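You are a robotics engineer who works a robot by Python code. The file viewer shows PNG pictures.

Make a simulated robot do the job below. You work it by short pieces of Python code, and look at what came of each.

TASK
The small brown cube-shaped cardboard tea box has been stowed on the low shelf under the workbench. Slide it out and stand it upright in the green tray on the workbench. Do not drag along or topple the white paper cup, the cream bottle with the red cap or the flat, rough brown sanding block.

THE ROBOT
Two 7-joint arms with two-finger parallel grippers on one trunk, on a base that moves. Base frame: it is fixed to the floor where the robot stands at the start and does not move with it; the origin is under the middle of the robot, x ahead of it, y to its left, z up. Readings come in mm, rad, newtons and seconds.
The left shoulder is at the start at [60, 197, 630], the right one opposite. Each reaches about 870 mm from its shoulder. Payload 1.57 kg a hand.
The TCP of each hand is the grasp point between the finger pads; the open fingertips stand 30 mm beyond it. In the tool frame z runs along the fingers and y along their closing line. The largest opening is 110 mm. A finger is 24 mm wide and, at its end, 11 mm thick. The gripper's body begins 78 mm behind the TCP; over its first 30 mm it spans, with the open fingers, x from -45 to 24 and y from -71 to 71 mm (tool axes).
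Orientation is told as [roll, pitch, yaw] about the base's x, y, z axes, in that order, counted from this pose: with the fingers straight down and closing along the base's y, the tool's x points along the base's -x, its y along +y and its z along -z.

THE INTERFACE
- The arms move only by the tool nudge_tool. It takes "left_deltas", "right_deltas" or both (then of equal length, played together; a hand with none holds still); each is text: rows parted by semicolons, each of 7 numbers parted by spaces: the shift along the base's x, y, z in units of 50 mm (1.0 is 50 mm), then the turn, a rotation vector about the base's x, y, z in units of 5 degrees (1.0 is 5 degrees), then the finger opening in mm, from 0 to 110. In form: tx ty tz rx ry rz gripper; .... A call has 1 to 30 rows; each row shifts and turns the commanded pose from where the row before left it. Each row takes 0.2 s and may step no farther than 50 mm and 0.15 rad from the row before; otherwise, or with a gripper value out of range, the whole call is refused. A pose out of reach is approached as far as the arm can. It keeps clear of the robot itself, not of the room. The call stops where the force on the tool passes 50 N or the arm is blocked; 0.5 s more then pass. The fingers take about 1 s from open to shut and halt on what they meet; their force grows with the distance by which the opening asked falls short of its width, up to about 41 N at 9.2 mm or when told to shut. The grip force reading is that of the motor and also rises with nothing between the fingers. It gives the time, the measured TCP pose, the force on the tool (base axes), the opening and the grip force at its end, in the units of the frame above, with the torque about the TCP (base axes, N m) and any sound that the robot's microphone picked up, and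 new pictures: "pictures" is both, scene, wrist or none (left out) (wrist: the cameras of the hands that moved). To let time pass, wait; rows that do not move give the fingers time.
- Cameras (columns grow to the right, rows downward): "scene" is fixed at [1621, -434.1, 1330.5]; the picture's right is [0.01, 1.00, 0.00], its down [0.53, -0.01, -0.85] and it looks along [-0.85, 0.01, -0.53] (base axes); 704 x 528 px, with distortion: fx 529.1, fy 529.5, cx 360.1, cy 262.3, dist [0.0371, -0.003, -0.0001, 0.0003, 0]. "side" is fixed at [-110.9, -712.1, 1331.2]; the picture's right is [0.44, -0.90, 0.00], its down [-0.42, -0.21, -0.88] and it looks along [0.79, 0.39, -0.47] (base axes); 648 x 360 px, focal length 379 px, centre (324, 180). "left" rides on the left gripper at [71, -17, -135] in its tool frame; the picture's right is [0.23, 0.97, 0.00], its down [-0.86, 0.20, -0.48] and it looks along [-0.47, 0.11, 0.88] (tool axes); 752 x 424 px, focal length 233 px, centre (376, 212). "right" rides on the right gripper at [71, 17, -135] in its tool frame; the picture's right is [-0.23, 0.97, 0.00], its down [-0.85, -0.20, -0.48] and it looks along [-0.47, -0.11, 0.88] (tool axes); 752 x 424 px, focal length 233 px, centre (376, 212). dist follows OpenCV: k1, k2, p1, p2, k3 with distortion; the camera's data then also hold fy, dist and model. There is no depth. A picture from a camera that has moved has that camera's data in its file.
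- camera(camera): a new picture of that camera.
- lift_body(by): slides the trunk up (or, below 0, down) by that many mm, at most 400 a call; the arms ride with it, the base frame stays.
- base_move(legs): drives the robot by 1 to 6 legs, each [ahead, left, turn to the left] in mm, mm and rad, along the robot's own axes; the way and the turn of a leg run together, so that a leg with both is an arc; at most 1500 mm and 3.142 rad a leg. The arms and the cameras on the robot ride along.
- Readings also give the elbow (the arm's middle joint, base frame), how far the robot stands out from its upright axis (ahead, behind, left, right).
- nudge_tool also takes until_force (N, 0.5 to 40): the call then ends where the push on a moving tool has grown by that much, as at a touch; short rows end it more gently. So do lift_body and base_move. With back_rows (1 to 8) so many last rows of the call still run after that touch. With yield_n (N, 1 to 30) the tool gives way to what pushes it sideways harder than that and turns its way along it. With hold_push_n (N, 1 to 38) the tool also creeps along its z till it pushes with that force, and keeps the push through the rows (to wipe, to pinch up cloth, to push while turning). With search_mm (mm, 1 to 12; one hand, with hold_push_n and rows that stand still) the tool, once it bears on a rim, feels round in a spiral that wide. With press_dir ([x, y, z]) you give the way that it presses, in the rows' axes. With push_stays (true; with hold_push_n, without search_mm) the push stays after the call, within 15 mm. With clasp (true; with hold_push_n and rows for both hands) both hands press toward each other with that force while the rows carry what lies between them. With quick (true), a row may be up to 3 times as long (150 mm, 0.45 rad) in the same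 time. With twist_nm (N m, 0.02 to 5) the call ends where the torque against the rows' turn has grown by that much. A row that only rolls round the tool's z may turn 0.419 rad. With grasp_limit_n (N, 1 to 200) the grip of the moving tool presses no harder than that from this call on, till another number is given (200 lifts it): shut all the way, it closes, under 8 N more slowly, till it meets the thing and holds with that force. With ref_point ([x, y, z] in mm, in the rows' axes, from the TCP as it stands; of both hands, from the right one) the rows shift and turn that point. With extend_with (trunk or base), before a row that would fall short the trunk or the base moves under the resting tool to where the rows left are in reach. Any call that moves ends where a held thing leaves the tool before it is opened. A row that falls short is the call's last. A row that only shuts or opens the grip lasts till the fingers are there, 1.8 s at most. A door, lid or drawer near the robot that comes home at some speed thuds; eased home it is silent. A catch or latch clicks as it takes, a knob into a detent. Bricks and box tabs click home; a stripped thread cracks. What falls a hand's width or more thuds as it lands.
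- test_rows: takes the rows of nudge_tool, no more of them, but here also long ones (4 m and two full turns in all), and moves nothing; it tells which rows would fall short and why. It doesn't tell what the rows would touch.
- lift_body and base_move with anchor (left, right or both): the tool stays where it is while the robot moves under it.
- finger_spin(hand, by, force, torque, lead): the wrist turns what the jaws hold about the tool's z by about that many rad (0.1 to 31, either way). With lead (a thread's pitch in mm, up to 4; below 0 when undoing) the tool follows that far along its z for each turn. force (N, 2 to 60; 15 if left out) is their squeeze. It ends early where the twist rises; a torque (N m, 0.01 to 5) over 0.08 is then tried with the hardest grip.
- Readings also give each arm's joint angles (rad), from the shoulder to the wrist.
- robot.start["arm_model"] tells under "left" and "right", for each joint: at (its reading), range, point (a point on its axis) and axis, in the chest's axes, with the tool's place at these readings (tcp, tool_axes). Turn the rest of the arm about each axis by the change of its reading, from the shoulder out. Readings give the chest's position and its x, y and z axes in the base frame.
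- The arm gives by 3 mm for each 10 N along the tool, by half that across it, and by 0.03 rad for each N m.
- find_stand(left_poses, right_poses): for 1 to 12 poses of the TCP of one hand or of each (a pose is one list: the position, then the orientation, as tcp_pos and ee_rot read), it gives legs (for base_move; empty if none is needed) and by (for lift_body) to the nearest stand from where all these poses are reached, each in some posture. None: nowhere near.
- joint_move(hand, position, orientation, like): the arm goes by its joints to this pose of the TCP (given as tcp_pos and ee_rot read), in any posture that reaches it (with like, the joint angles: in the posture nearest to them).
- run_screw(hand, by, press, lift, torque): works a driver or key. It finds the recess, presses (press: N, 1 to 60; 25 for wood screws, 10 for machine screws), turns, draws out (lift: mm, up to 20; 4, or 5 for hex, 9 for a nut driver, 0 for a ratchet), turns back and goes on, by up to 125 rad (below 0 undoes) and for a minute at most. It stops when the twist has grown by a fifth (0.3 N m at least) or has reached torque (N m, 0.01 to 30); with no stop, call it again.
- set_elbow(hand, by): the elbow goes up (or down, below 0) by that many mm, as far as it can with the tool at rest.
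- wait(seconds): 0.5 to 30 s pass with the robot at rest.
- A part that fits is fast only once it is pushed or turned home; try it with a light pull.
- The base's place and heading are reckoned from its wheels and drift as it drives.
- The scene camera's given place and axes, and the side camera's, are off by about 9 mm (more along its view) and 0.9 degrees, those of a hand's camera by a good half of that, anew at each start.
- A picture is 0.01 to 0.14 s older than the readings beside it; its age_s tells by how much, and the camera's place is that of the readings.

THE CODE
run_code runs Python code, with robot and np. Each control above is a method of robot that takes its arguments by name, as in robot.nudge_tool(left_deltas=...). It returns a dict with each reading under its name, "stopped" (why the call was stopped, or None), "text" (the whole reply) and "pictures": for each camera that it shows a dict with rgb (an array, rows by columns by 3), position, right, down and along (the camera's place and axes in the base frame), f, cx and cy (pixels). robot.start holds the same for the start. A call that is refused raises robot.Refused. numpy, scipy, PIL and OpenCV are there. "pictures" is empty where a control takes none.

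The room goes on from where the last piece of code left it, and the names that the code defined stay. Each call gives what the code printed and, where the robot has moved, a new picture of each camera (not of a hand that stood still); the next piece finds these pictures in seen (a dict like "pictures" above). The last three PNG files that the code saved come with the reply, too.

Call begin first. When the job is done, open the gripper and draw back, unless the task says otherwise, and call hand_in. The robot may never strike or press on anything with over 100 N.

Request:
begin()

```text
The code runs in /workdir/runs/start0.
time: 0.0
left_tcp_pos: [437.7, 312.1, 453.2]
left_ee_rot: [-0.003, -0.002, -0.001]
left_contact_force: [0.3, -0.3, 0.0]
left_torque: [0.01, 0.01, 0.0]
left_gripper_width: 110.0
left_gripper_force: 0.0
left_joint angles: [0.649, 0.447, 0.424, 1.981, -0.258, 0.764, -0.075]
left_elbow: [197.7, 284.9, 896.2]
right_tcp_pos: [365.7, -105.3, 535.5]
right_ee_rot: [-0.001, 0.001, 0.0]
right_contact_force: [0.3, 1.1, 0.1]
right_torque: [-0.02, -0.02, 0.01]
right_gripper_width: 109.9
right_gripper_force: 0.0
right_joint angles: [-0.077, 0.049, 0.223, 2.171, -0.014, 0.923, 0.307]
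right_elbow: [109.0, -186.2, 939.9]
trunk travel left (down, up): [-125.0, 865.0]
robot x, y, heading: [-1.1, -0.4, 0.004]
stands out: [484.0, 290.0, 383.0, 269.0]
chest position: [1.4, -0.9, 628.0]
chest axes: [[1.0, 0.0, -0.0017], [0.0, 1.0, -0.0008], [0.0017, 0.0008, 1.0]]
at 0 s; pictures: scene, right, left, side
```

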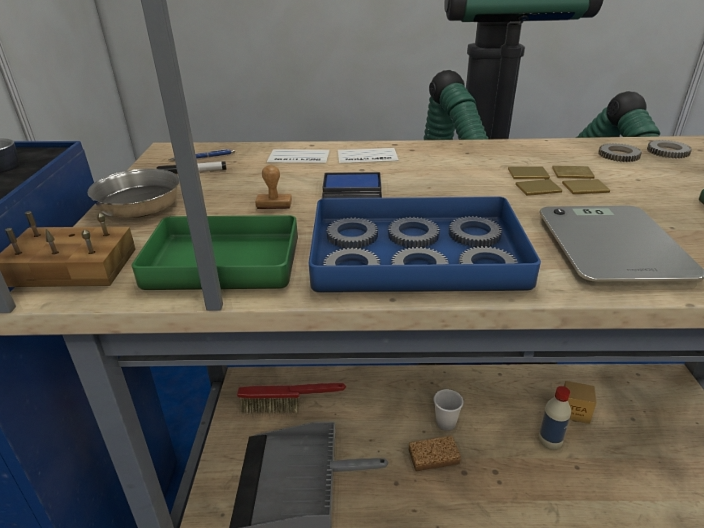

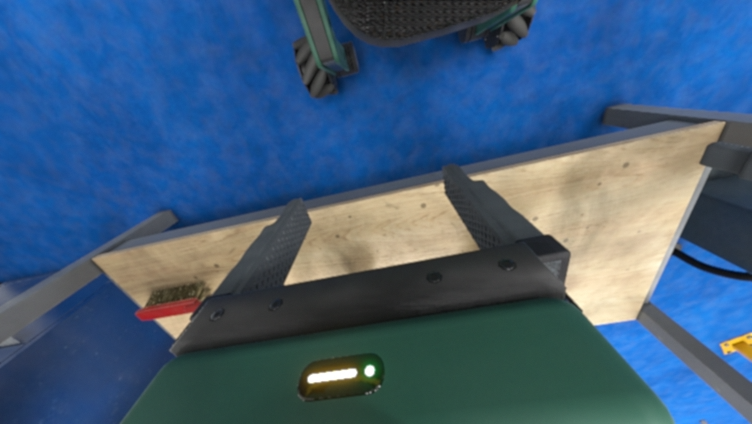

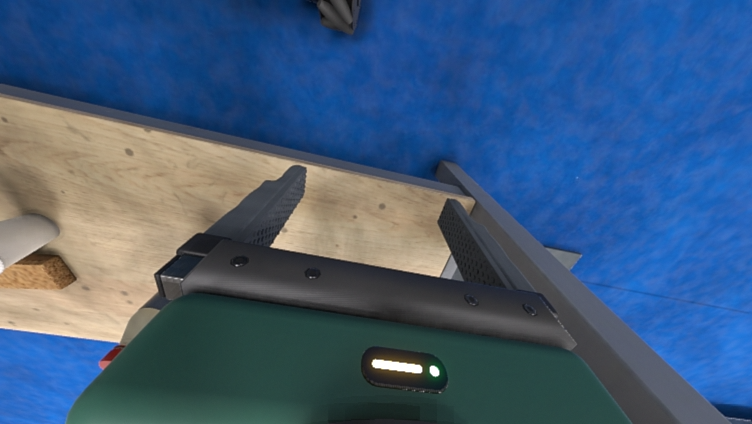

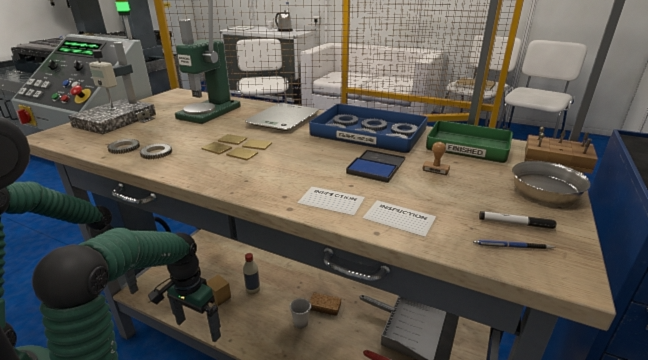

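```python
import numpy as np, cv2
from PIL import Image
s=robot.start
print(s.keys())
for k,v in s['pictures'].items():
    print(k,{a:(b if a!='rgb' else b.shape) for a,b in v.items()})
print(s['arm_model'])
def crop(p,x0,y0,x1,y1,sc,name):
    im=Image.fromarray(p['rgb']).crop((x0,y0,x1,y1)).resize((int((x1-x0)*sc),int((y1-y0)*sc)),Image.BICUBIC)
    im.save(name)
crop(s['pictures']['scene'],380,340,660,500,4,'a.png')
crop(s['pictures']['side'],120,220,400,360,4,'b.png')
crop(s['pictures']['scene'],100,140,380,340,4,'c.png')
```

```text
dict_keys(['stopped', 'text', 'time', 'left_tcp_pos', 'left_ee_rot', 'left_contact_force', 'left_torque', 'left_gripper_width', 'left_gripper_force', 'left_joint angles', 'left_elbow', 'right_tcp_pos', 'right_ee_rot', 'right_contact_force', 'right_torque', 'right_gripper_width', 'right_gripper_force', 'right_joint angles', 'right_elbow', 'trunk travel left (down, up)', 'robot x, y, heading', 'stands out', 'chest position', 'chest axes', 'pictures', 'arm_model'])
scene {'position': array([1621. , -434.1, 1330.5]), 'right': array([0.0116, 0.9999, 0.    ]), 'down': array([ 0.533 , -0.0062, -0.8461]), 'along': array([-0.846 ,  0.0098, -0.5331]), 'f': 529.1, 'cx': 360.1, 'cy': 262.3, 'fy': 529.5, 'dist': array([ 0.0371, -0.003 , -0.0001,  0.0003,  0.    ]), 'model': 'radial', 'age_s': 0.035, 'rgb': (528, 704, 3)}
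right {'position': array([294.7, -88.7, 673.1]), 'right': array([ 0.2274,  0.9738, -0.0017]), 'down': array([ 0.8554, -0.1989,  0.4781]), 'along': array([ 0.4653, -0.1102, -0.8783]), 'f': 233.1, 'cx': 376.0, 'cy': 212.0, 'age_s': 0.05, 'rgb': (424, 752, 3)}
left {'position': array([366.9, 295.9, 586.4]), 'right': array([-2.266e-01,  9.740e-01, -6.000e-04]), 'down': array([0.855 , 0.1992, 0.4789]), 'along': array([ 0.4665,  0.108 , -0.8779]), 'f': 233.1, 'cx': 376.0, 'cy': 212.0, 'age_s': 0.032, 'rgb': (424, 752, 3)}
side {'position': array([-110.9, -712.1, 1331.2]), 'right': array([ 0.4438, -0.8961,  0.    ]), 'down': array([-0.425 , -0.2105, -0.8804]), 'along': array([ 0.7889,  0.3907, -0.4743]), 'f': 378.6, 'cx': 324.0, 'cy': 180.0, 'age_s': 0.033, 'rgb': (360, 648, 3)}
{'left': {'at': [0.64891, 0.4468, 0.42342, 1.98077, -0.25848, 0.7648, -0.07522], 'range': [[-2.25147, 2.25147], [-0.31416, 2.70526], [-2.56563, 2.56563], [0.03491, 2.56563], [-2.86234, 2.86234], [-2.00713, 2.00713], [-3.00197, 3.00197]], 'point': [[59.1, 196.8, -98.8], [58.9, 196.7, 1.2], [90.9, 221.0, 85.3], [197.4, 283.6, 267.7], [290.0, 299.6, 220.3], [435.7, 310.6, 68.9], [435.9, 310.6, -1.1]], 'axis': [[-0.0017, -0.0008, 1.0], [-0.6043, 0.7967, -0.0004], [-0.3427, -0.2604, -0.9027], [-0.2554, 0.9504, -0.1772], [-0.6926, -0.052, 0.7194], [-0.0745, 0.9972, 0.0004], [-0.0029, -0.0006, 1.0]], 'slides': [False, False, False, False, False, False, False], 'tcp': [436.4, 310.7, -174.1], 'tool_axes': [[-1.0, 0.0007, -0.0029], [0.0007, 1.0, 0.0006], [0.0029, 0.0006, -1.0]]}, 'right': {'at': [-0.07627, 0.04869, 0.22288, 2.17067, -0.01379, 0.92276, 0.307], 'range': [[-2.25147, 2.25147], [-0.31416, 2.70526], [-2.56563, 2.56563], [0.03491, 2.56563], [-2.86234, 2.86234], [-2.00713, 2.00713], [-3.00197, 3.00197]],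 'point': [[59.1, -197.6, -99.1], [58.9, -197.7, 0.9], [63.3, -197.4, 94.0], [107.4, -186.3, 309.6], [203.2, -156.4, 278.3], [363.4, -105.6, 151.8], [363.6, -105.6, 81.8]], 'axis': [[0.0017, 0.0008, -1.0], [-0.0761, 0.9971, 0.0006], [0.0469, 0.0029, 0.9989], [-0.2944, 0.9556, 0.011], [0.7614, 0.2415, -0.6017], [-0.3023, 0.9532, 0.0], [0.0024, 0.0008, -1.0]], 'slides': [False, False, False, False, False, False, False], 'tcp': [364.0, -105.4, -91.2], 'tool_axes': [[-1.0, -0.0001, -0.0024], [-0.0001, 1.0, 0.0008], [0.0024, 0.0008, -1.0]]}}
at 0 s; pictures: a.png, b.png, c.png
```

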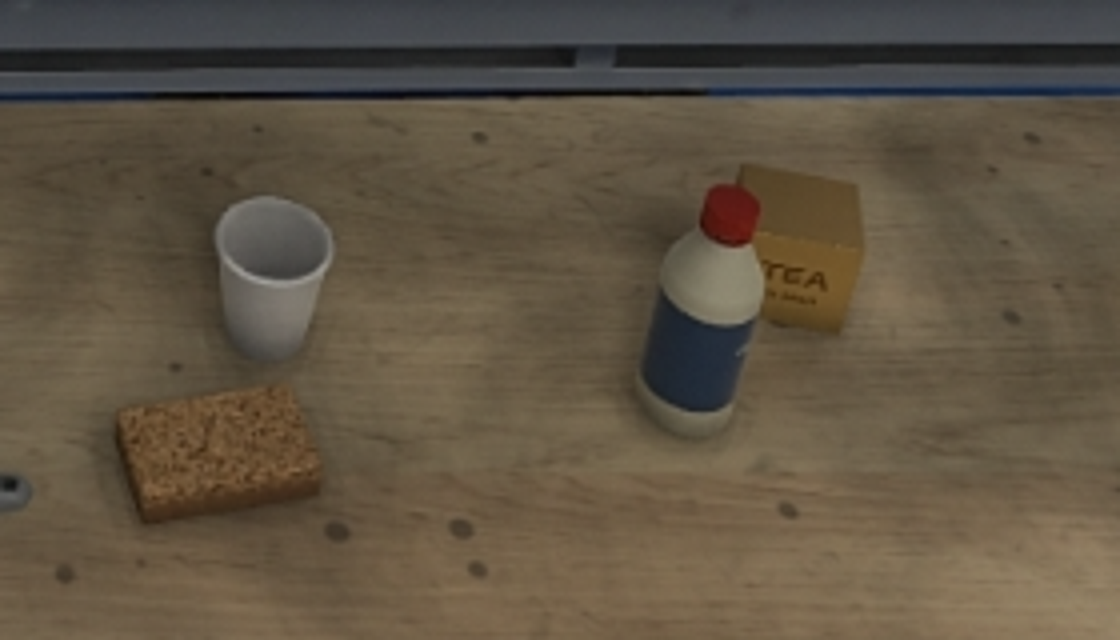

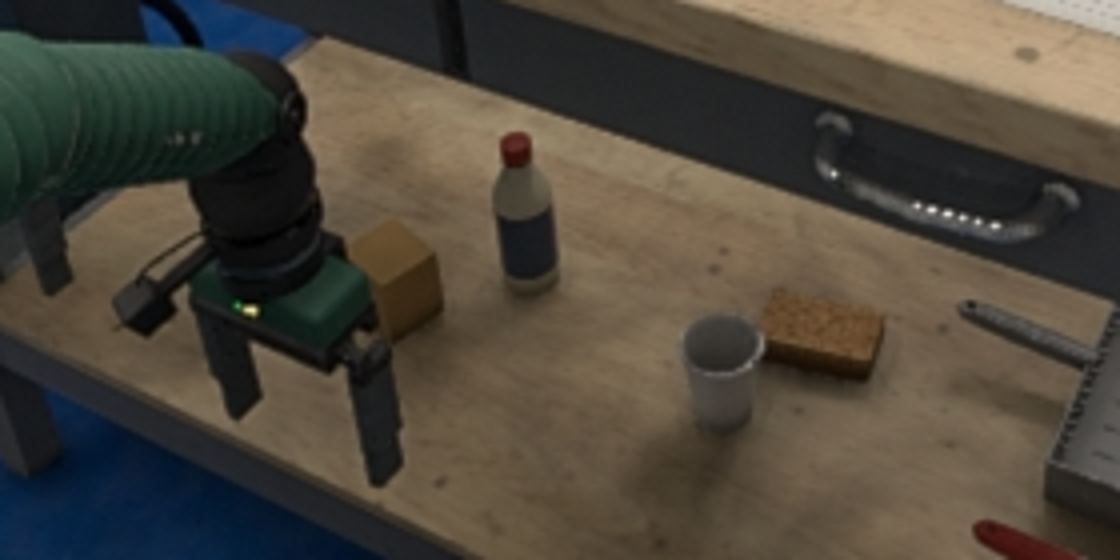

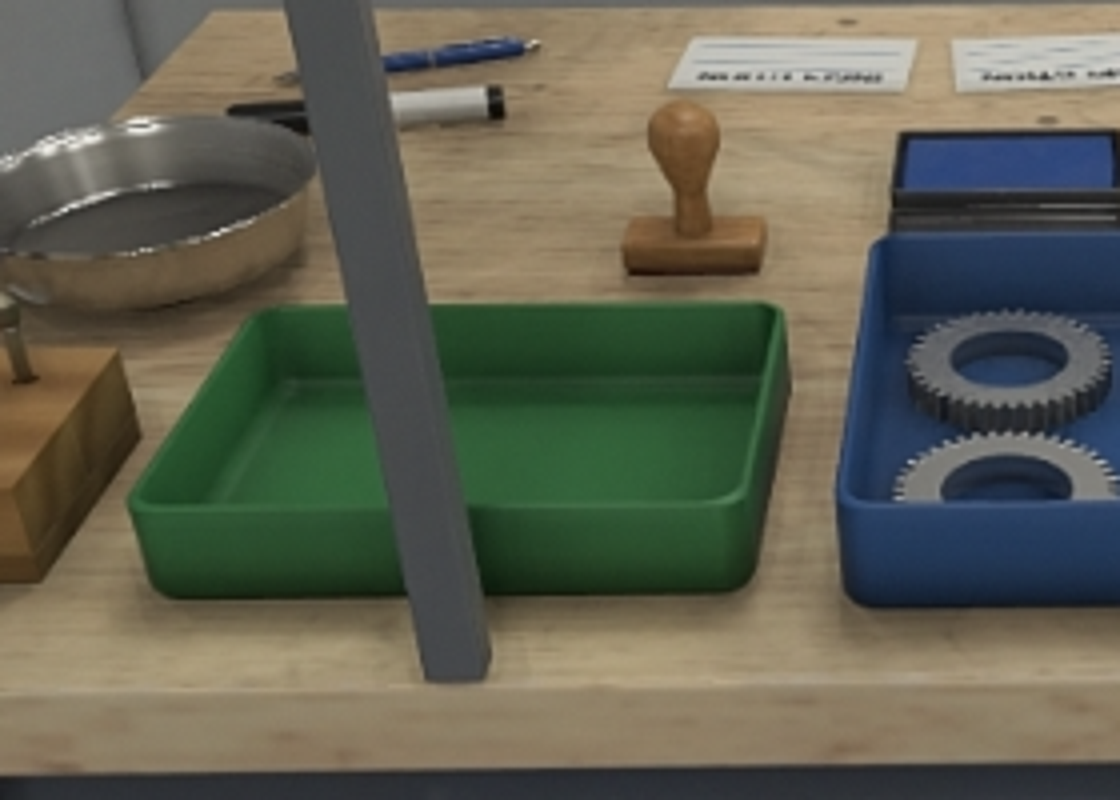

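```python
def ray(p,u,v):
    if 'dist' in p:
        K=np.array([[p['f'],0,p['cx']],[0,p.get('fy',p['f']),p['cy']],[0,0,1]])
        x,y=cv2.undistortPoints(np.array([[[u,v]]],float),K,np.array(p['dist']))[0,0]
    else:
        x=(u-p['cx'])/p['f']; y=(v-p['cy'])/p['f']
    d=np.array(p['along'])+x*np.array(p['right'])+y*np.array(p['down'])
    return np.array(p['position'],float),d/np.linalg.norm(d)
def tri(*obs):
    A=np.zeros((3,3));b=np.zeros(3);R=[]
    for p,u,v in obs:
        o,d=ray(p,u,v);M=np.eye(3)-np.outer(d,d);A+=M;b+=M@o;R.append((o,M))
    X=np.linalg.solve(A,b)
    return X.round(1),[round(float(np.linalg.norm(M@(X-o))),1) for o,M in R]
def onz(p,u,v,z):
    o,d=ray(p,u,v);return (o+d*(z-o[2])/d[2]).round(1)
def proj(p,X):
    X=np.array(X,float)-p['position']
    x=X@p['right']/(X@p['along']);y=X@p['down']/(X@p['along'])
    if 'dist' in p:
        k=p['dist'];r2=x*x+y*y;f=1+k[0]*r2+k[1]*r2*r2
        x,y=x*f,y*f
    return np.array([p['cx']+p['f']*x,p['cy']+p.get('fy',p['f'])*y]).round(1)
P=s['pictures'];S=P['scene'];D=P['side']
def A(x,y):return (S,380+x/4,340+y/4)
def B(x,y):return (D,120+x/4,220+y/4)
def C(x,y):return (S,100+x/4,140+y/4)
print('cap top',tri(A(732,203),B(515,141)))
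print('cup rim',tri(A(274,240),B(722,343)))
print('box top far-left(+x,+y)',tri(A(864,246),B(397,221)))
print('box top (+x,-y)',tri(A(745,232),B(435,253)))
print('box top (-x,-y)',tri(A(742,165),B(380,284)))
print('sand',tri(A(118,412),B(884,345)), tri(A(141,493),B(884,315)))
print('stamp top',tri(C(684,105),(D,438.5,143)))
print('pen tip',tri(C(540,45),(D,473,242)))
crop(D,400,90,648,220,5,'a.png')
crop(D,0,130,330,360,3.5,'b.png')
crop(P['left'],0,60,380,424,3,'c.png')
```

```text
cap top (array([751.4,  33.4, 426.3]), [8.7, 8.7])
cup rim (array([ 694.1, -213.6,  337.8]), [9.8, 9.8])
box top far-left(+x,+y) (array([698. , 147.3, 330.6]), [13.3, 13.3])
box top (+x,-y) (array([680.6,  84.5, 327.5]), [9.3, 9.3])
box top (-x,-y) (array([625.2, 101.7, 329.9]), [8.9, 8.9])
sand (array([ 788.8, -320.5,  296.5]), [13.3, 13.3]) (array([ 833. , -306. ,  283.3]), [8.4, 8.4])
stamp top (array([ 755.5, -582.1,  982.1]), [4.0, 4.0])
pen tip (array([ 491.8, -704. ,  912.4]), [5.9, 5.9])
at 0 s; pictures: a.png, b.png, c.png
```

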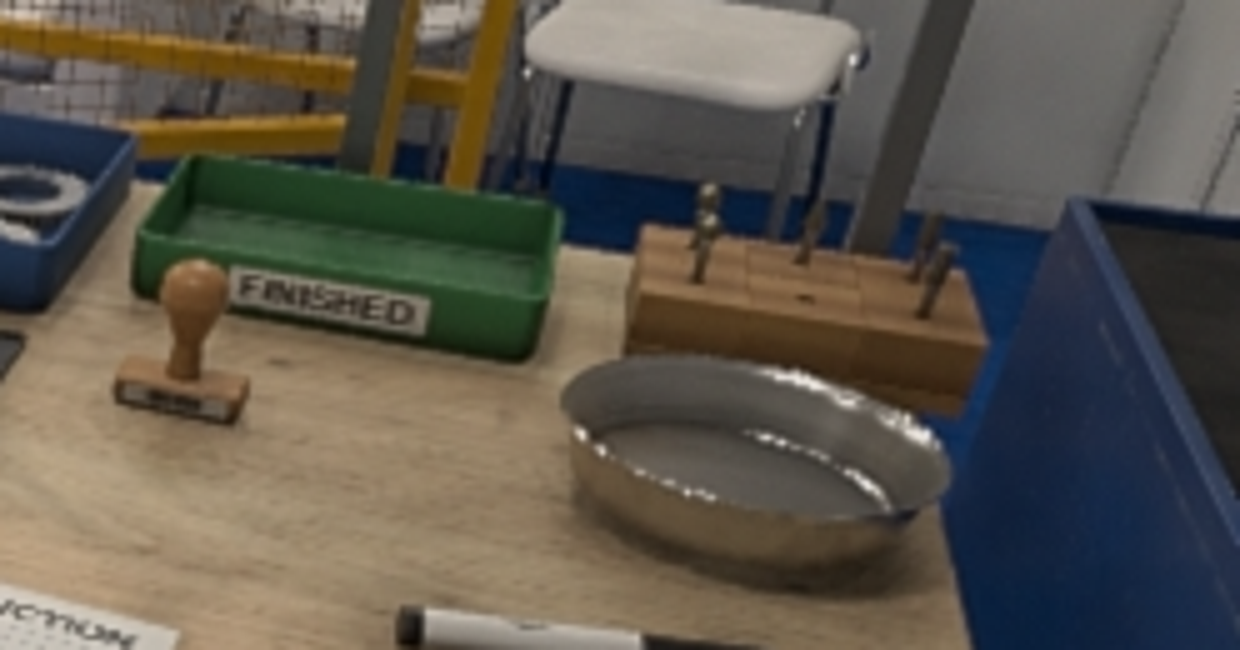

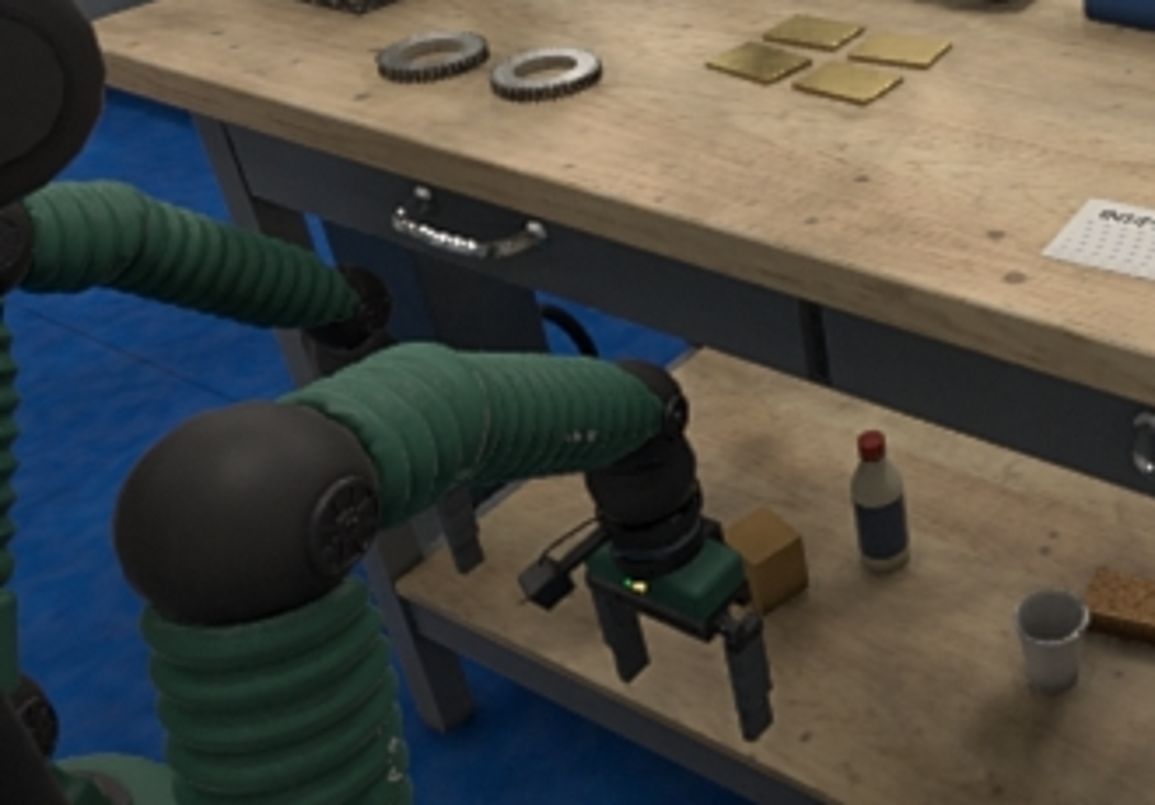

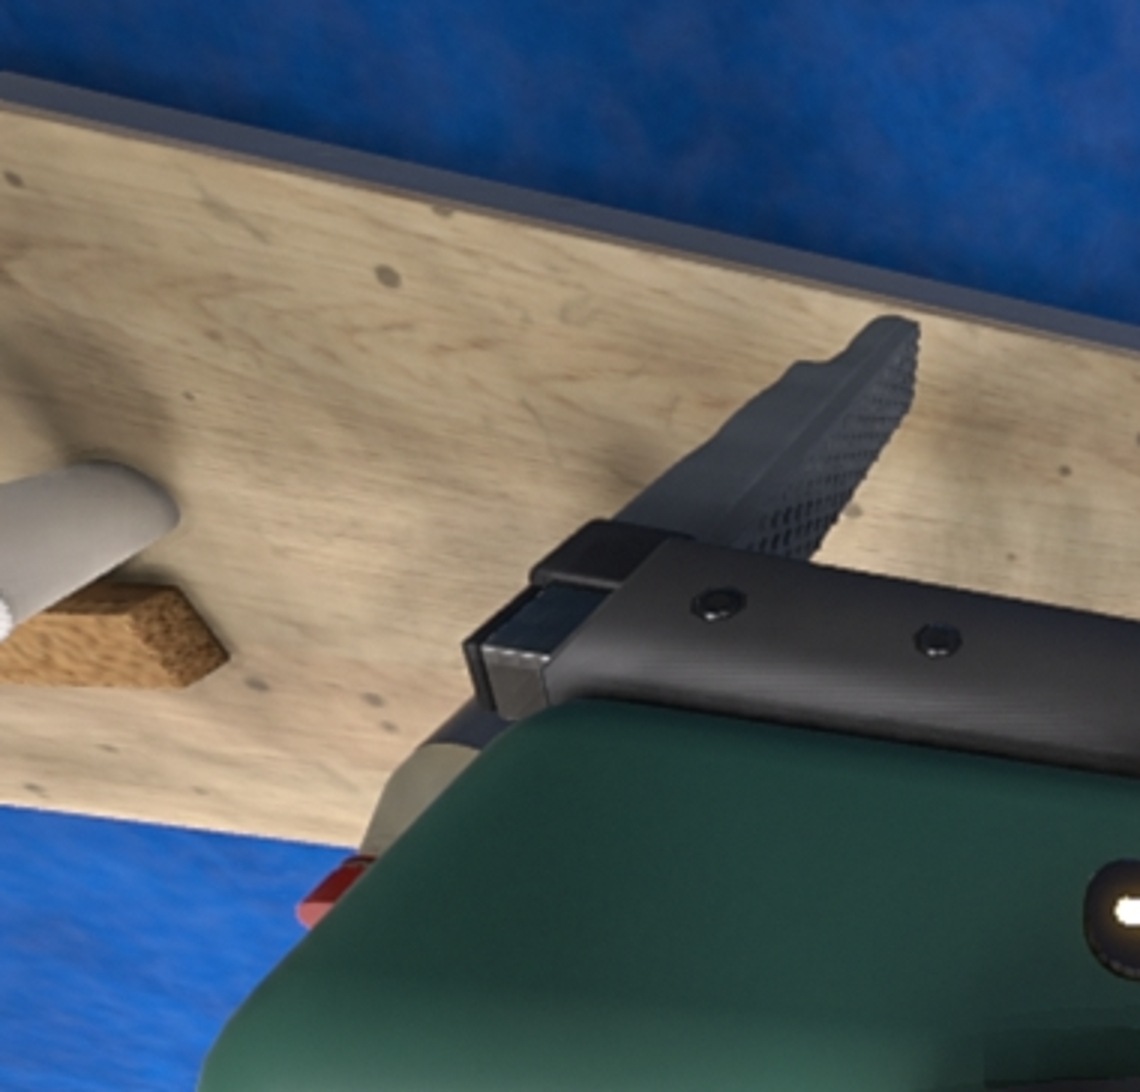

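```python
def E(x,y):return (D,400+x/5,90+y/5)
def F(x,y):return (D,x/3.5,130+y/3.5)
print('tray -x,+y',tri(C(783,305),E(140,232)))
print('tray -x,-y',tri(C(258,308),E(545,297)))
print('tray +x,+y',tri(C(745,503),E(188,155)))
print('tray +x,-y',tri(C(130,505),E(562,205)))
print('paper',tri((S,398,160.5),(D,317,186)),tri((S,394,148.5),(D,298,202)))
print('brass',tri((S,610,192),F(951,42)))
for z in (895,905,915):
    print(z,'front edge',onz(S,152,143,z),onz(S,700,137,z),onz(D,614,315,z),onz(D,20,143,z))
    print('back edge',onz(S,5,313,z),onz(S,700,308,z))
    print('post',onz(S,205,310,z),onz(S,222,310,z),onz(S,15,310,z))
L=P['left'];R=P['right']
print('shelf corner +y',tri((L,472,199),(R,724,122)),tri((L,472,199),F(397,585)),tri((R,724,122),F(397,585)))
print('shelf corner -y',tri((R,93,258),(S,228,366)))
print('cap',tri((L,103,364),A(732,203)),tri((L,103,364),B(515,141)))
def onx(p,u,v,x):
    o,d=ray(p,u,v);return (o+d*(x-o[0])/d[0]).round(1)
for x in (440,460,480,500):
    print(x,'drawer bottom',onx(*F(820,382),x),onx(*F(255,195),x),'handle',onx(*F(470,248),x-30), 'top lower edge',onx(*F(800,298),x-20))
```

```text
tray -x,+y (array([ 877.2, -532.5,  947.3]), [5.8, 5.8])
tray -x,-y (array([ 873.8, -736.6,  947.4]), [4.5, 4.5])
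tray +x,+y (array([1018.6, -531. ,  945.7]), [4.3, 4.3])
tray +x,-y (array([1016. , -737.2,  947.2]), [5.1, 5.1])
paper (array([ 562.9, -350.8,  910.7]), [10.5, 10.5]) (array([ 482.1, -350.5,  909.4]), [6.6, 6.6])
brass (array([808.1, -38.8, 911.4]), [53.2, 53.2])
895 front edge [ 392.8 -914.5  895. ] [373.9 398.8 895. ] [ 429.9 -917.3  895. ] [421.7 558.3 895. ]
back edge [1050.2 -897.2  895. ] [1050.   28.  895.]
post [1047.9 -636.4  895. ] [1048.2 -613.6  895. ] [1043.8 -887.8  895. ]
905 front edge [ 421.  -903.5  905. ] [402.5 379.6 905. ] [ 417.5 -912.6  905. ] [409.5 529.2 905. ]
back edge [1063.3 -886.5  905. ] [1063.1   17.4  905. ]
post [1061.1 -631.8  905. ] [1061.4 -609.5  905. ] [1057.1 -877.3  905. ]
915 front edge [ 449.2 -892.5  915. ] [431.2 360.5 915. ] [ 405.1 -907.9  915. ] [397.3 500.1 915. ]
back edge [1076.4 -875.9  915. ] [1076.2    6.8  915. ]
post [1074.2 -627.1  915. ] [1074.5 -605.4  915. ] [1070.3 -866.9  915. ]
shelf corner +y (array([488.1, 484.5, 243.6]), [2.0, 2.0]) (array([486.5, 482.4, 248.5]), [2.0, 2.0]) (array([490.6, 496.1, 235.4]), [1.0, 1.0])
shelf corner -y (array([ 483.4, -799.5,  259.7]), [3.9, 3.9])
cap (array([740.1,  40.6, 423.6]), [4.9, 4.9]) (array([752.8,  26.8, 418.9]), [1.6, 1.6])
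440 drawer bottom [ 440.  -203.3  785.2] [440.  396.2 780.9] handle [410.   82.2 829.8] top lower edge [ 420.  -215.   868.2]
460 drawer bottom [ 460.  -184.8  765.4] [460.  436.4 760.9] handle [430.  112.7 810.5] top lower edge [ 440.  -196.2  850.8]
480 drawer bottom [ 480.  -166.4  745.6] [480.  476.7 740.9] handle [450.  143.2 791.3] top lower edge [ 460.  -177.5  833.3]
500 drawer bottom [ 500.  -147.9  725.8] [500.  516.9 720.9] handle [470.  173.7 772. ] top lower edge [ 480.  -158.8  815.9]
at 0 s; pictures: none, as the robot has not moved
```

```python
for uv in [(0,0),(0,100),(0,200),(0,280),(100,0),(200,0),(376,0),(751,0),(170,213)]:
    print(uv,onz(R,*uv,0))
print('wheels',onz(R,322,97,40),onz(R,510,45,40),onz(L,345,33,40),tri((L,345,33),(R,510,45)))
from scipy.spatial.transform import Rotation as Ro
R0=np.diag([-1.,1,-1])
def Rtool(rpy): return Ro.from_euler('xyz',rpy).as_matrix()@R0
st=dict(s)
def upd(r):
    for k,v in r.items():
        if k not in('pictures','text'): st[k]=v
    return r
def rows(hand,pos,rpy,grip,step=30,astep=5,frm=None,nmin=1):
    p0,r0=(st[hand+'_tcp_pos'],st[hand+'_ee_rot']) if frm is None else frm
    dp=np.array(pos,float)-np.array(p0)
    rv=(Ro.from_euler('xyz',rpy)*Ro.from_euler('xyz',r0).inv()).as_rotvec()*180/np.pi
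    n=int(max(nmin,np.ceil(np.linalg.norm(dp)/step),np.ceil(np.linalg.norm(rv)/astep)))
    row=' '.join('%.4f'%x for x in list(dp/n/50)+list(rv/n/5))+' %.1f'%grip
    return ';'.join([row]*n)
def show(r,h=('left',)):
    print('stopped',r['stopped'],'t',r.get('time'))
    for k in r:
        if any(k.startswith(x) for x in h) or k in('robot x, y, heading','chest position','stands out','trunk travel left (down, up)') or 'sound' in k: print(' ',k,r[k])
d=np.radians
print(robot.test_rows(left_deltas=rows('left',[480,178,400],[0,d(-45),d(-17)],110))['text'])
print(robot.test_rows(right_deltas=rows('right',[250,-400,560],[0,d(-35),d(-90)],110))['text'])
print(Rtool([0,d(-45),d(-17)]))
print(robot.find_stand(left_poses=[[935,-650,952,0,d(-45),d(-10)],[935,-650,1060,0,d(-45),d(-10)]])['text'])
```

```text
(0, 0) [ -54.3 -859.2    0. ]
(0, 100) [  104.4 -1054.2     0. ]
(0, 200) [  335.4 -1338.      0. ]
(0, 280) [  613.  -1678.9     0. ]
(100, 0) [  -4.  -644.3    0. ]
(200, 0) [  46.2 -429.7    0. ]
(376, 0) [134.4 -52.5   0. ]
(751, 0) [321.9 748.8   0. ]
(170, 213) [ 500.9 -836.4    0. ]
wheels [ 289.4 -223.8   40. ] [286.  218.1  40. ] [296.7 219.4  40. ] (array([291. , 219.5,  34.8]), [5.2, 5.2])
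every row is in reach
right hand would fall short: row 15, 18 (row 15: joint 4 at its end (1 is at the shoulder); short by 9.0 mm and 0.035 rad; the last pose is in reach with the trunk moved by -50.0 mm; with extend_with the robot looks for a place from which the rows are in reach)
[[-6.76209578e-01  2.92371705e-01  6.76209578e-01]
 [ 2.06738015e-01  9.56304756e-01 -2.06738015e-01]
 [-7.07106781e-01  1.38777878e-17 -7.07106781e-01]]
legs: [[150.0, -600.0, 0.0], [0.0, 0.0, -0.524]]
by: 500.0
at 0 s; pictures: scene, side
```

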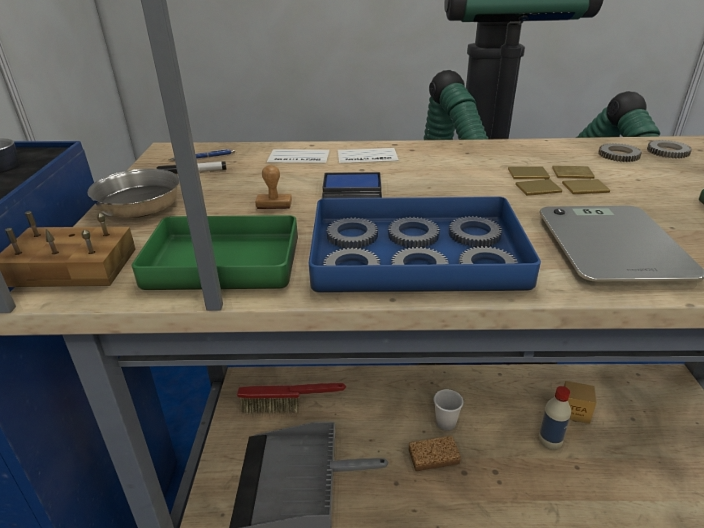

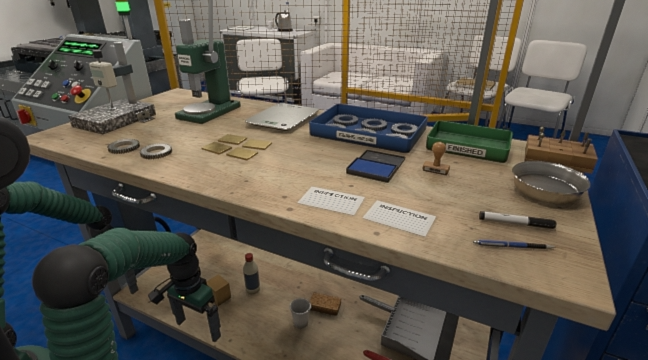

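```python
rw=rows('right',[200,-480,480],[0,d(-35),d(-110)],110,astep=6)
t=robot.test_rows(right_deltas=rw);print(t['text'])
if 'every row' in t['text']:
    r=upd(robot.nudge_tool(right_deltas=rw));show(r,('right',))
```

```text
right hand would fall short: row 9, 10, 11, 12, 13, 14, 16 (row 9: joint 4 at its end (1 is at the shoulder); short by 9.0 mm and 0.035 rad; another posture of the arm reaches the last pose; with extend_with the robot looks for a place from which the rows are in reach)
at 0 s; pictures: scene, side
```

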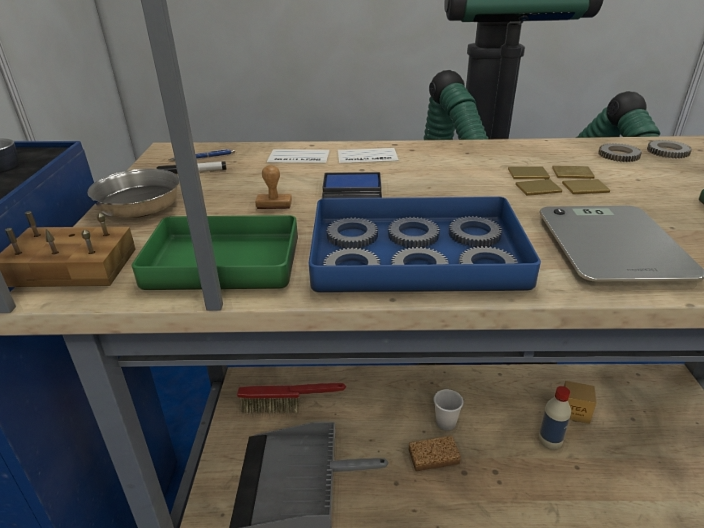

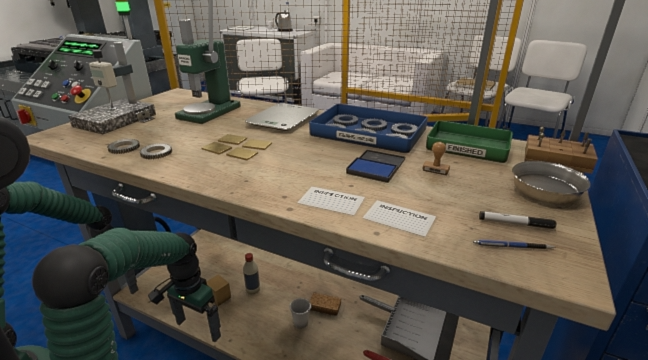

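```python
w1=([300,-420,530],[0,0,d(-45)]);w2=([120,-640,540],[0,d(-35),d(-105)])
rw=rows('right',*w1,110,step=35,astep=6)+';'+rows('right',*w2,110,step=35,astep=6,frm=w1)
t=robot.test_rows(right_deltas=rw);print(t['text'])
if 'every row' in t['text']:
    r=upd(robot.nudge_tool(right_deltas=rw));show(r,('right',))
```

```text
every row is in reach
stopped None t 5.6
  right_tcp_pos [119.3, -639.9, 542.4]
  right_ee_rot [-0.004, -0.614, -1.827]
  right_contact_force [-0.3, 0.1, 0.0]
  right_torque [-0.04, -0.01, 0.0]
  right_gripper_width 109.9
  right_gripper_force 0.2
  right_joint angles [0.62, 0.166, -0.696, 2.217, -0.67, 0.328, 1.138]
  right_elbow [110.1, -262.2, 930.8]
  right joints allow a turn about the tool's z of [3.491, -4.363]
  trunk travel left (down, up) [-125.0, 865.0]
  robot x, y, heading [-1.1, -0.4, 0.004]
  stands out [484.0, 290.0, 382.0, 682.0]
  chest position [0.7, -1.0, 629.0]
at 6 s; pictures: scene, right, side
```

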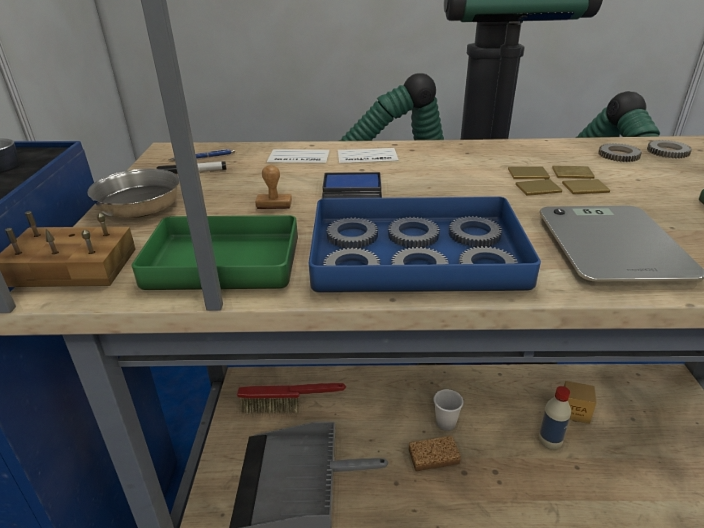

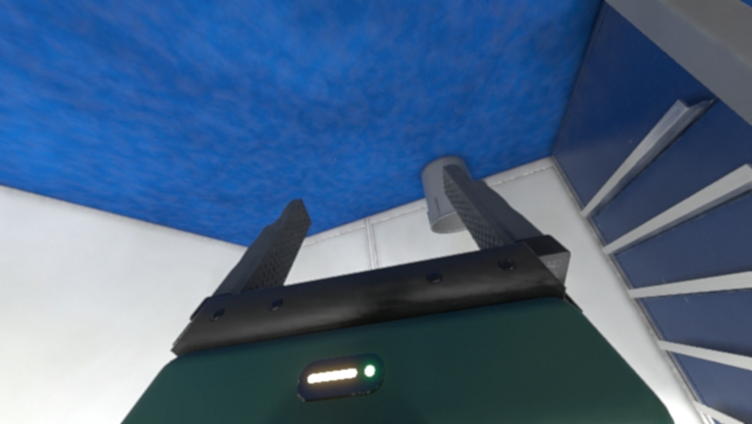

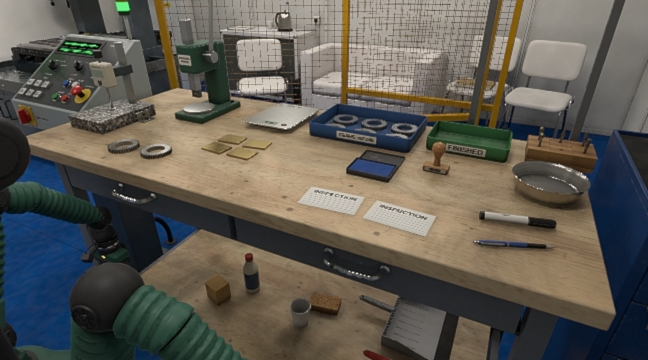

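```python
R2=seen['right']
for n,uv in [('wall',(0,185)),('wall',(245,246)),('wall2',(370,215)),('wall2',(551,155)),('bin',(445,157)),('cab',(603,5)),('cab',(575,85))]:
    print(n,onz(R2,*uv,0))
crop(seen['side'],180,240,280,320,10,'a.png')
crop(seen['scene'],530,370,610,450,10,'b.png')
print(robot.test_rows(left_deltas=rows('left',[480,178,400],[0,d(-45),d(-17)],110))['text'])
```

```text
wall [-1232.8  -590.2     0. ]
wall [-1202.5 -1513.2     0. ]
wall2 [ -329.4 -1655.8     0. ]
wall2 [  613.9 -1657.7     0. ]
bin [  172.8 -1373.6     0. ]
cab [  613.8 -1024.4     0. ]
cab [  613.  -1257.7     0. ]
every row is in reach
at 6 s; pictures: scene, side, a.png, b.png
```

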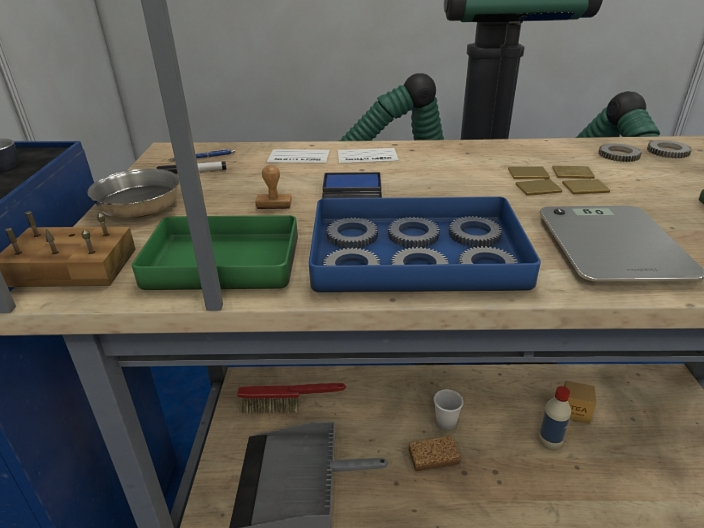

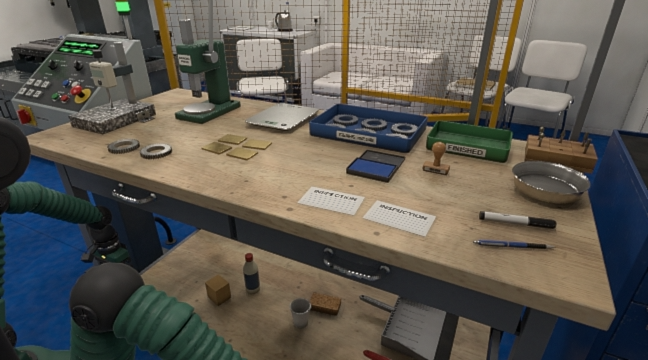

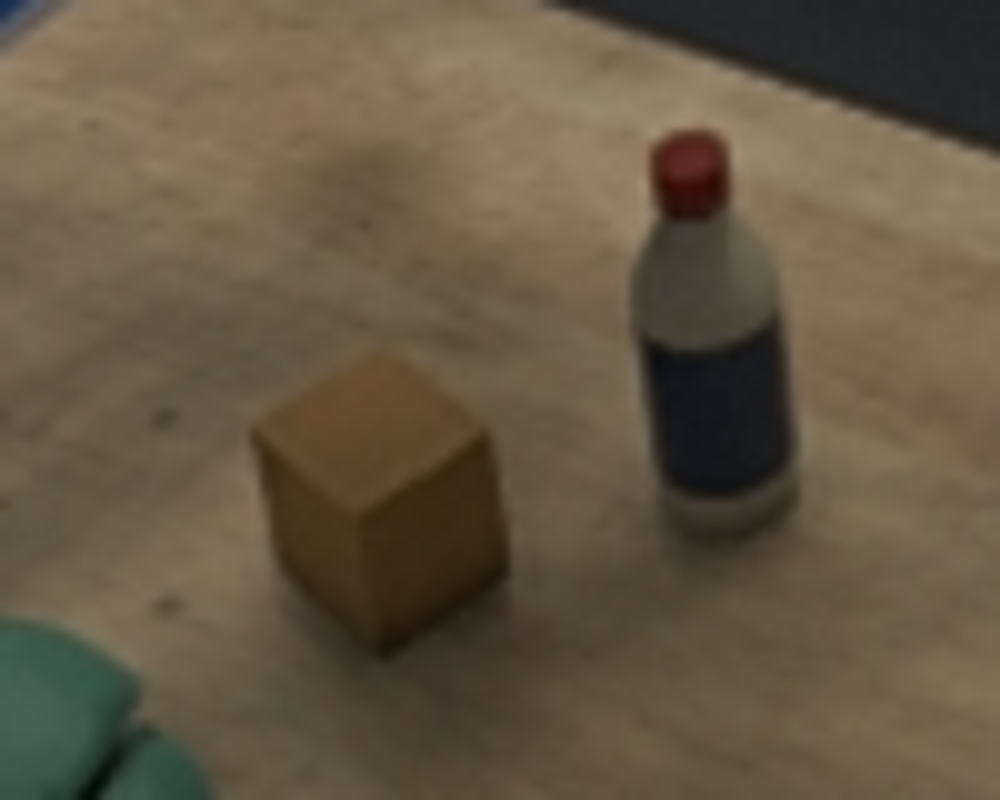

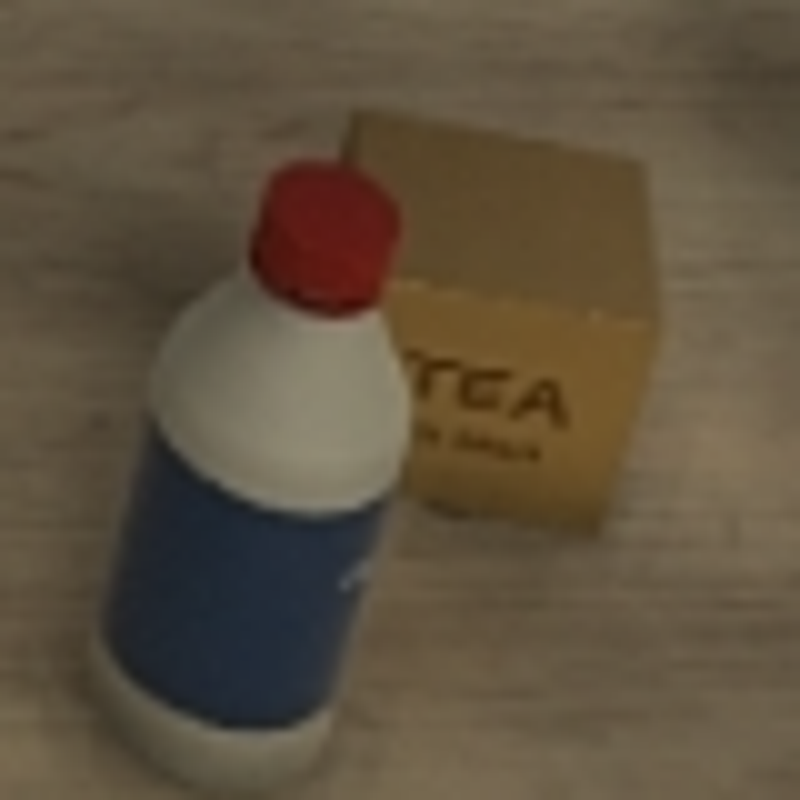

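```python
rw=rows('right',[240,-440,550],[0,0,d(-50)],110,step=35,astep=6)
t=robot.test_rows(right_deltas=rw);print(t['text'])
if 'every row' in t['text']:
    r=upd(robot.nudge_tool(right_deltas=rw));show(r,('right',))
r=upd(robot.base_move(legs=[[-80,0,0]]));show(r)
r=upd(robot.lift_body(by=-80));show(r)
rw=rows('left',[490,175,385],[0,d(-45),d(-17)],110)
t=robot.test_rows(left_deltas=rw);print(t['text'])
if 'every row' in t['text']:
    r=upd(robot.nudge_tool(left_deltas=rw));show(r)
```

```text
every row is in reach
stopped None t 8.3
  right_tcp_pos [241.1, -438.8, 549.7]
  right_ee_rot [-0.002, 0.002, -0.875]
  right_contact_force [0.6, -0.7, -0.6]
  right_torque [0.0, 0.0, 0.0]
  right_gripper_width 109.9
  right_gripper_force 0.1
  right_joint angles [0.49, -0.028, -0.433, 2.208, -0.014, 0.96, -0.04]
  right_elbow [74.4, -223.0, 938.6]
  right joints allow a turn about the tool's z of [2.967, -2.967]
  trunk travel left (down, up) [-125.0, 865.0]
  robot x, y, heading [-1.1, -0.4, 0.004]
  stands out [484.0, 289.0, 383.0, 494.0]
  chest position [0.8, -0.8, 629.0]
stopped None t 9.4
  left_tcp_pos [357.2, 311.1, 450.9]
  left_ee_rot [-0.003, 0.005, 0.0]
  left_contact_force [0.5, 0.5, -0.1]
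  left_torque [-0.03, 0.01, -0.03]
  left_gripper_width 110.0
  left_gripper_force 0.0
  left_joint angles [0.649, 0.45, 0.422, 1.977, -0.258, 0.766, -0.077]
  left_elbow [119.4, 284.7, 897.4]
  trunk travel left (down, up) [-125.0, 865.0]
  robot x, y, heading [-77.8, 1.7, -0.001]
  stands out [485.0, 301.0, 383.0, 494.0]
  chest position [-79.5, -1.1, 628.6]
stopped None t 10.9
  left_tcp_pos [357.4, 311.1, 371.6]
  left_ee_rot [-0.002, 0.003, 0.0]
  left_contact_force [0.0, -0.3, -0.3]
  left_torque [-0.02, 0.02, -0.03]
  left_gripper_width 110.0
  left_gripper_force 0.1
  left_joint angles [0.648, 0.447, 0.421, 1.977, -0.257, 0.768, -0.079]
  left_elbow [120.2, 279.2, 813.7]
  trunk travel left (down, up) [-45.0, 945.0]
  robot x, y, heading [-77.5, 1.7, -0.001]
  stands out [484.0, 301.0, 382.0, 494.0]
  chest position [-79.2, 0.2, 548.1]
every row is in reach
stopped None t 14.1
  left_tcp_pos [489.9, 175.3, 384.9]
  left_ee_rot [0.001, -0.783, -0.296]
  left_contact_force [0.1, 0.7, 0.4]
  left_torque [-0.02, 0.02, 0.0]
  left_gripper_width 110.0
  left_gripper_force 0.0
  left_joint angles [0.593, 0.525, 0.585, 2.192, -0.229, -0.229, -0.236]
  left_elbow [137.5, 282.4, 803.6]
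  left joints allow a turn about the tool's z of [3.84, -5.76]
  trunk travel left (down, up) [-45.0, 945.0]
  robot x, y, heading [-77.5, 1.7, -0.001]
  stands out [618.0, 301.0, 344.0, 495.0]
  chest position [-79.1, -0.0, 548.1]
at 14 s; pictures: scene, right, left, side
```

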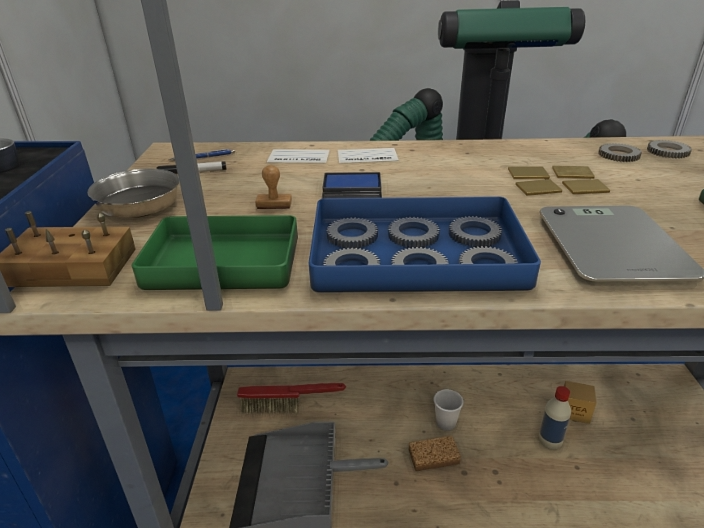

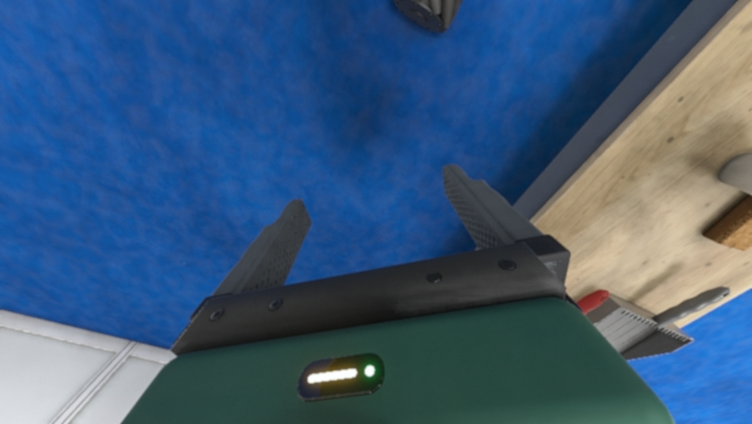

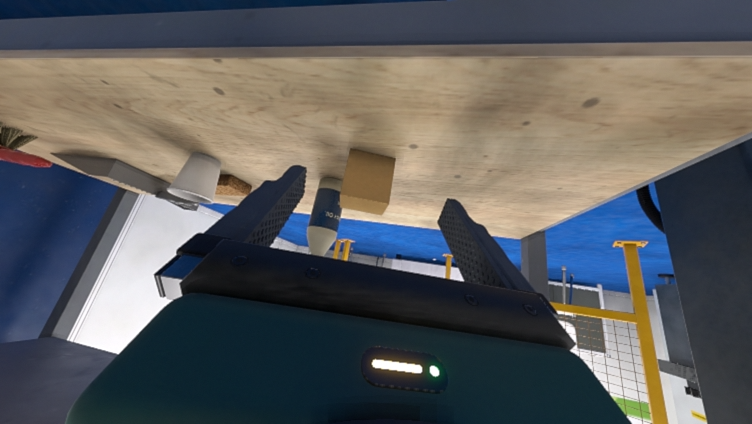

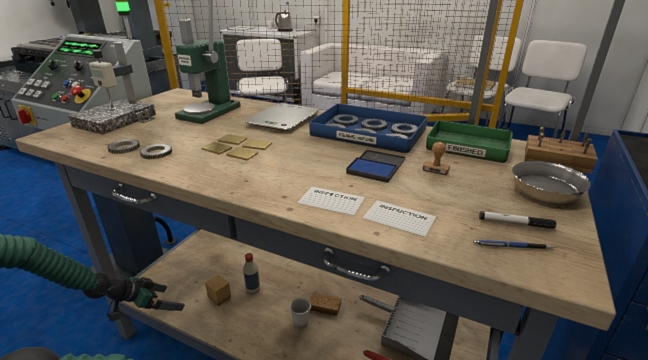

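```python
V1=seen['left']
crop(V1,300,130,420,250,8,'a.png')
def go(pos,rpy,grip,step=25,astep=5,hand='left',nmin=1,**kw):
    rw=rows(hand,pos,rpy,grip,step=step,astep=astep,nmin=nmin)
    t=robot.test_rows(**{hand+'_deltas':rw})
    if 'every row' not in t['text']:
        print('NOT MOVED',t['text']);return None
    r=upd(robot.nudge_tool(**{hand+'_deltas':rw},pictures='wrist',**kw));show(r,(hand,));return r
r=go([570,150,325],[0,d(-45),d(-17)],110,step=20)
V2=r['pictures']['left']
crop(V2,280,110,460,290,5,'b.png')
```

```text
stopped None t 15.8
  left_tcp_pos [570.1, 150.9, 327.5]
  left_ee_rot [0.002, -0.79, -0.301]
  left_contact_force [-0.3, 0.2, 0.0]
  left_torque [-0.01, -0.01, 0.02]
  left_gripper_width 110.0
  left_gripper_force 0.1
  left_joint angles [0.332, 0.806, 0.401, 1.859, -0.15, -0.22, -0.298]
  left_elbow [214.0, 265.2, 741.2]
  left joints allow a turn about the tool's z of [3.665, -5.76]
  trunk travel left (down, up) [-45.0, 945.0]
  robot x, y, heading [-77.5, 1.7, -0.001]
  stands out [698.0, 301.0, 326.0, 495.0]
  chest position [-79.0, -0.0, 548.1]
at 16 s; pictures: scene, left, side, a.png, b.png
```

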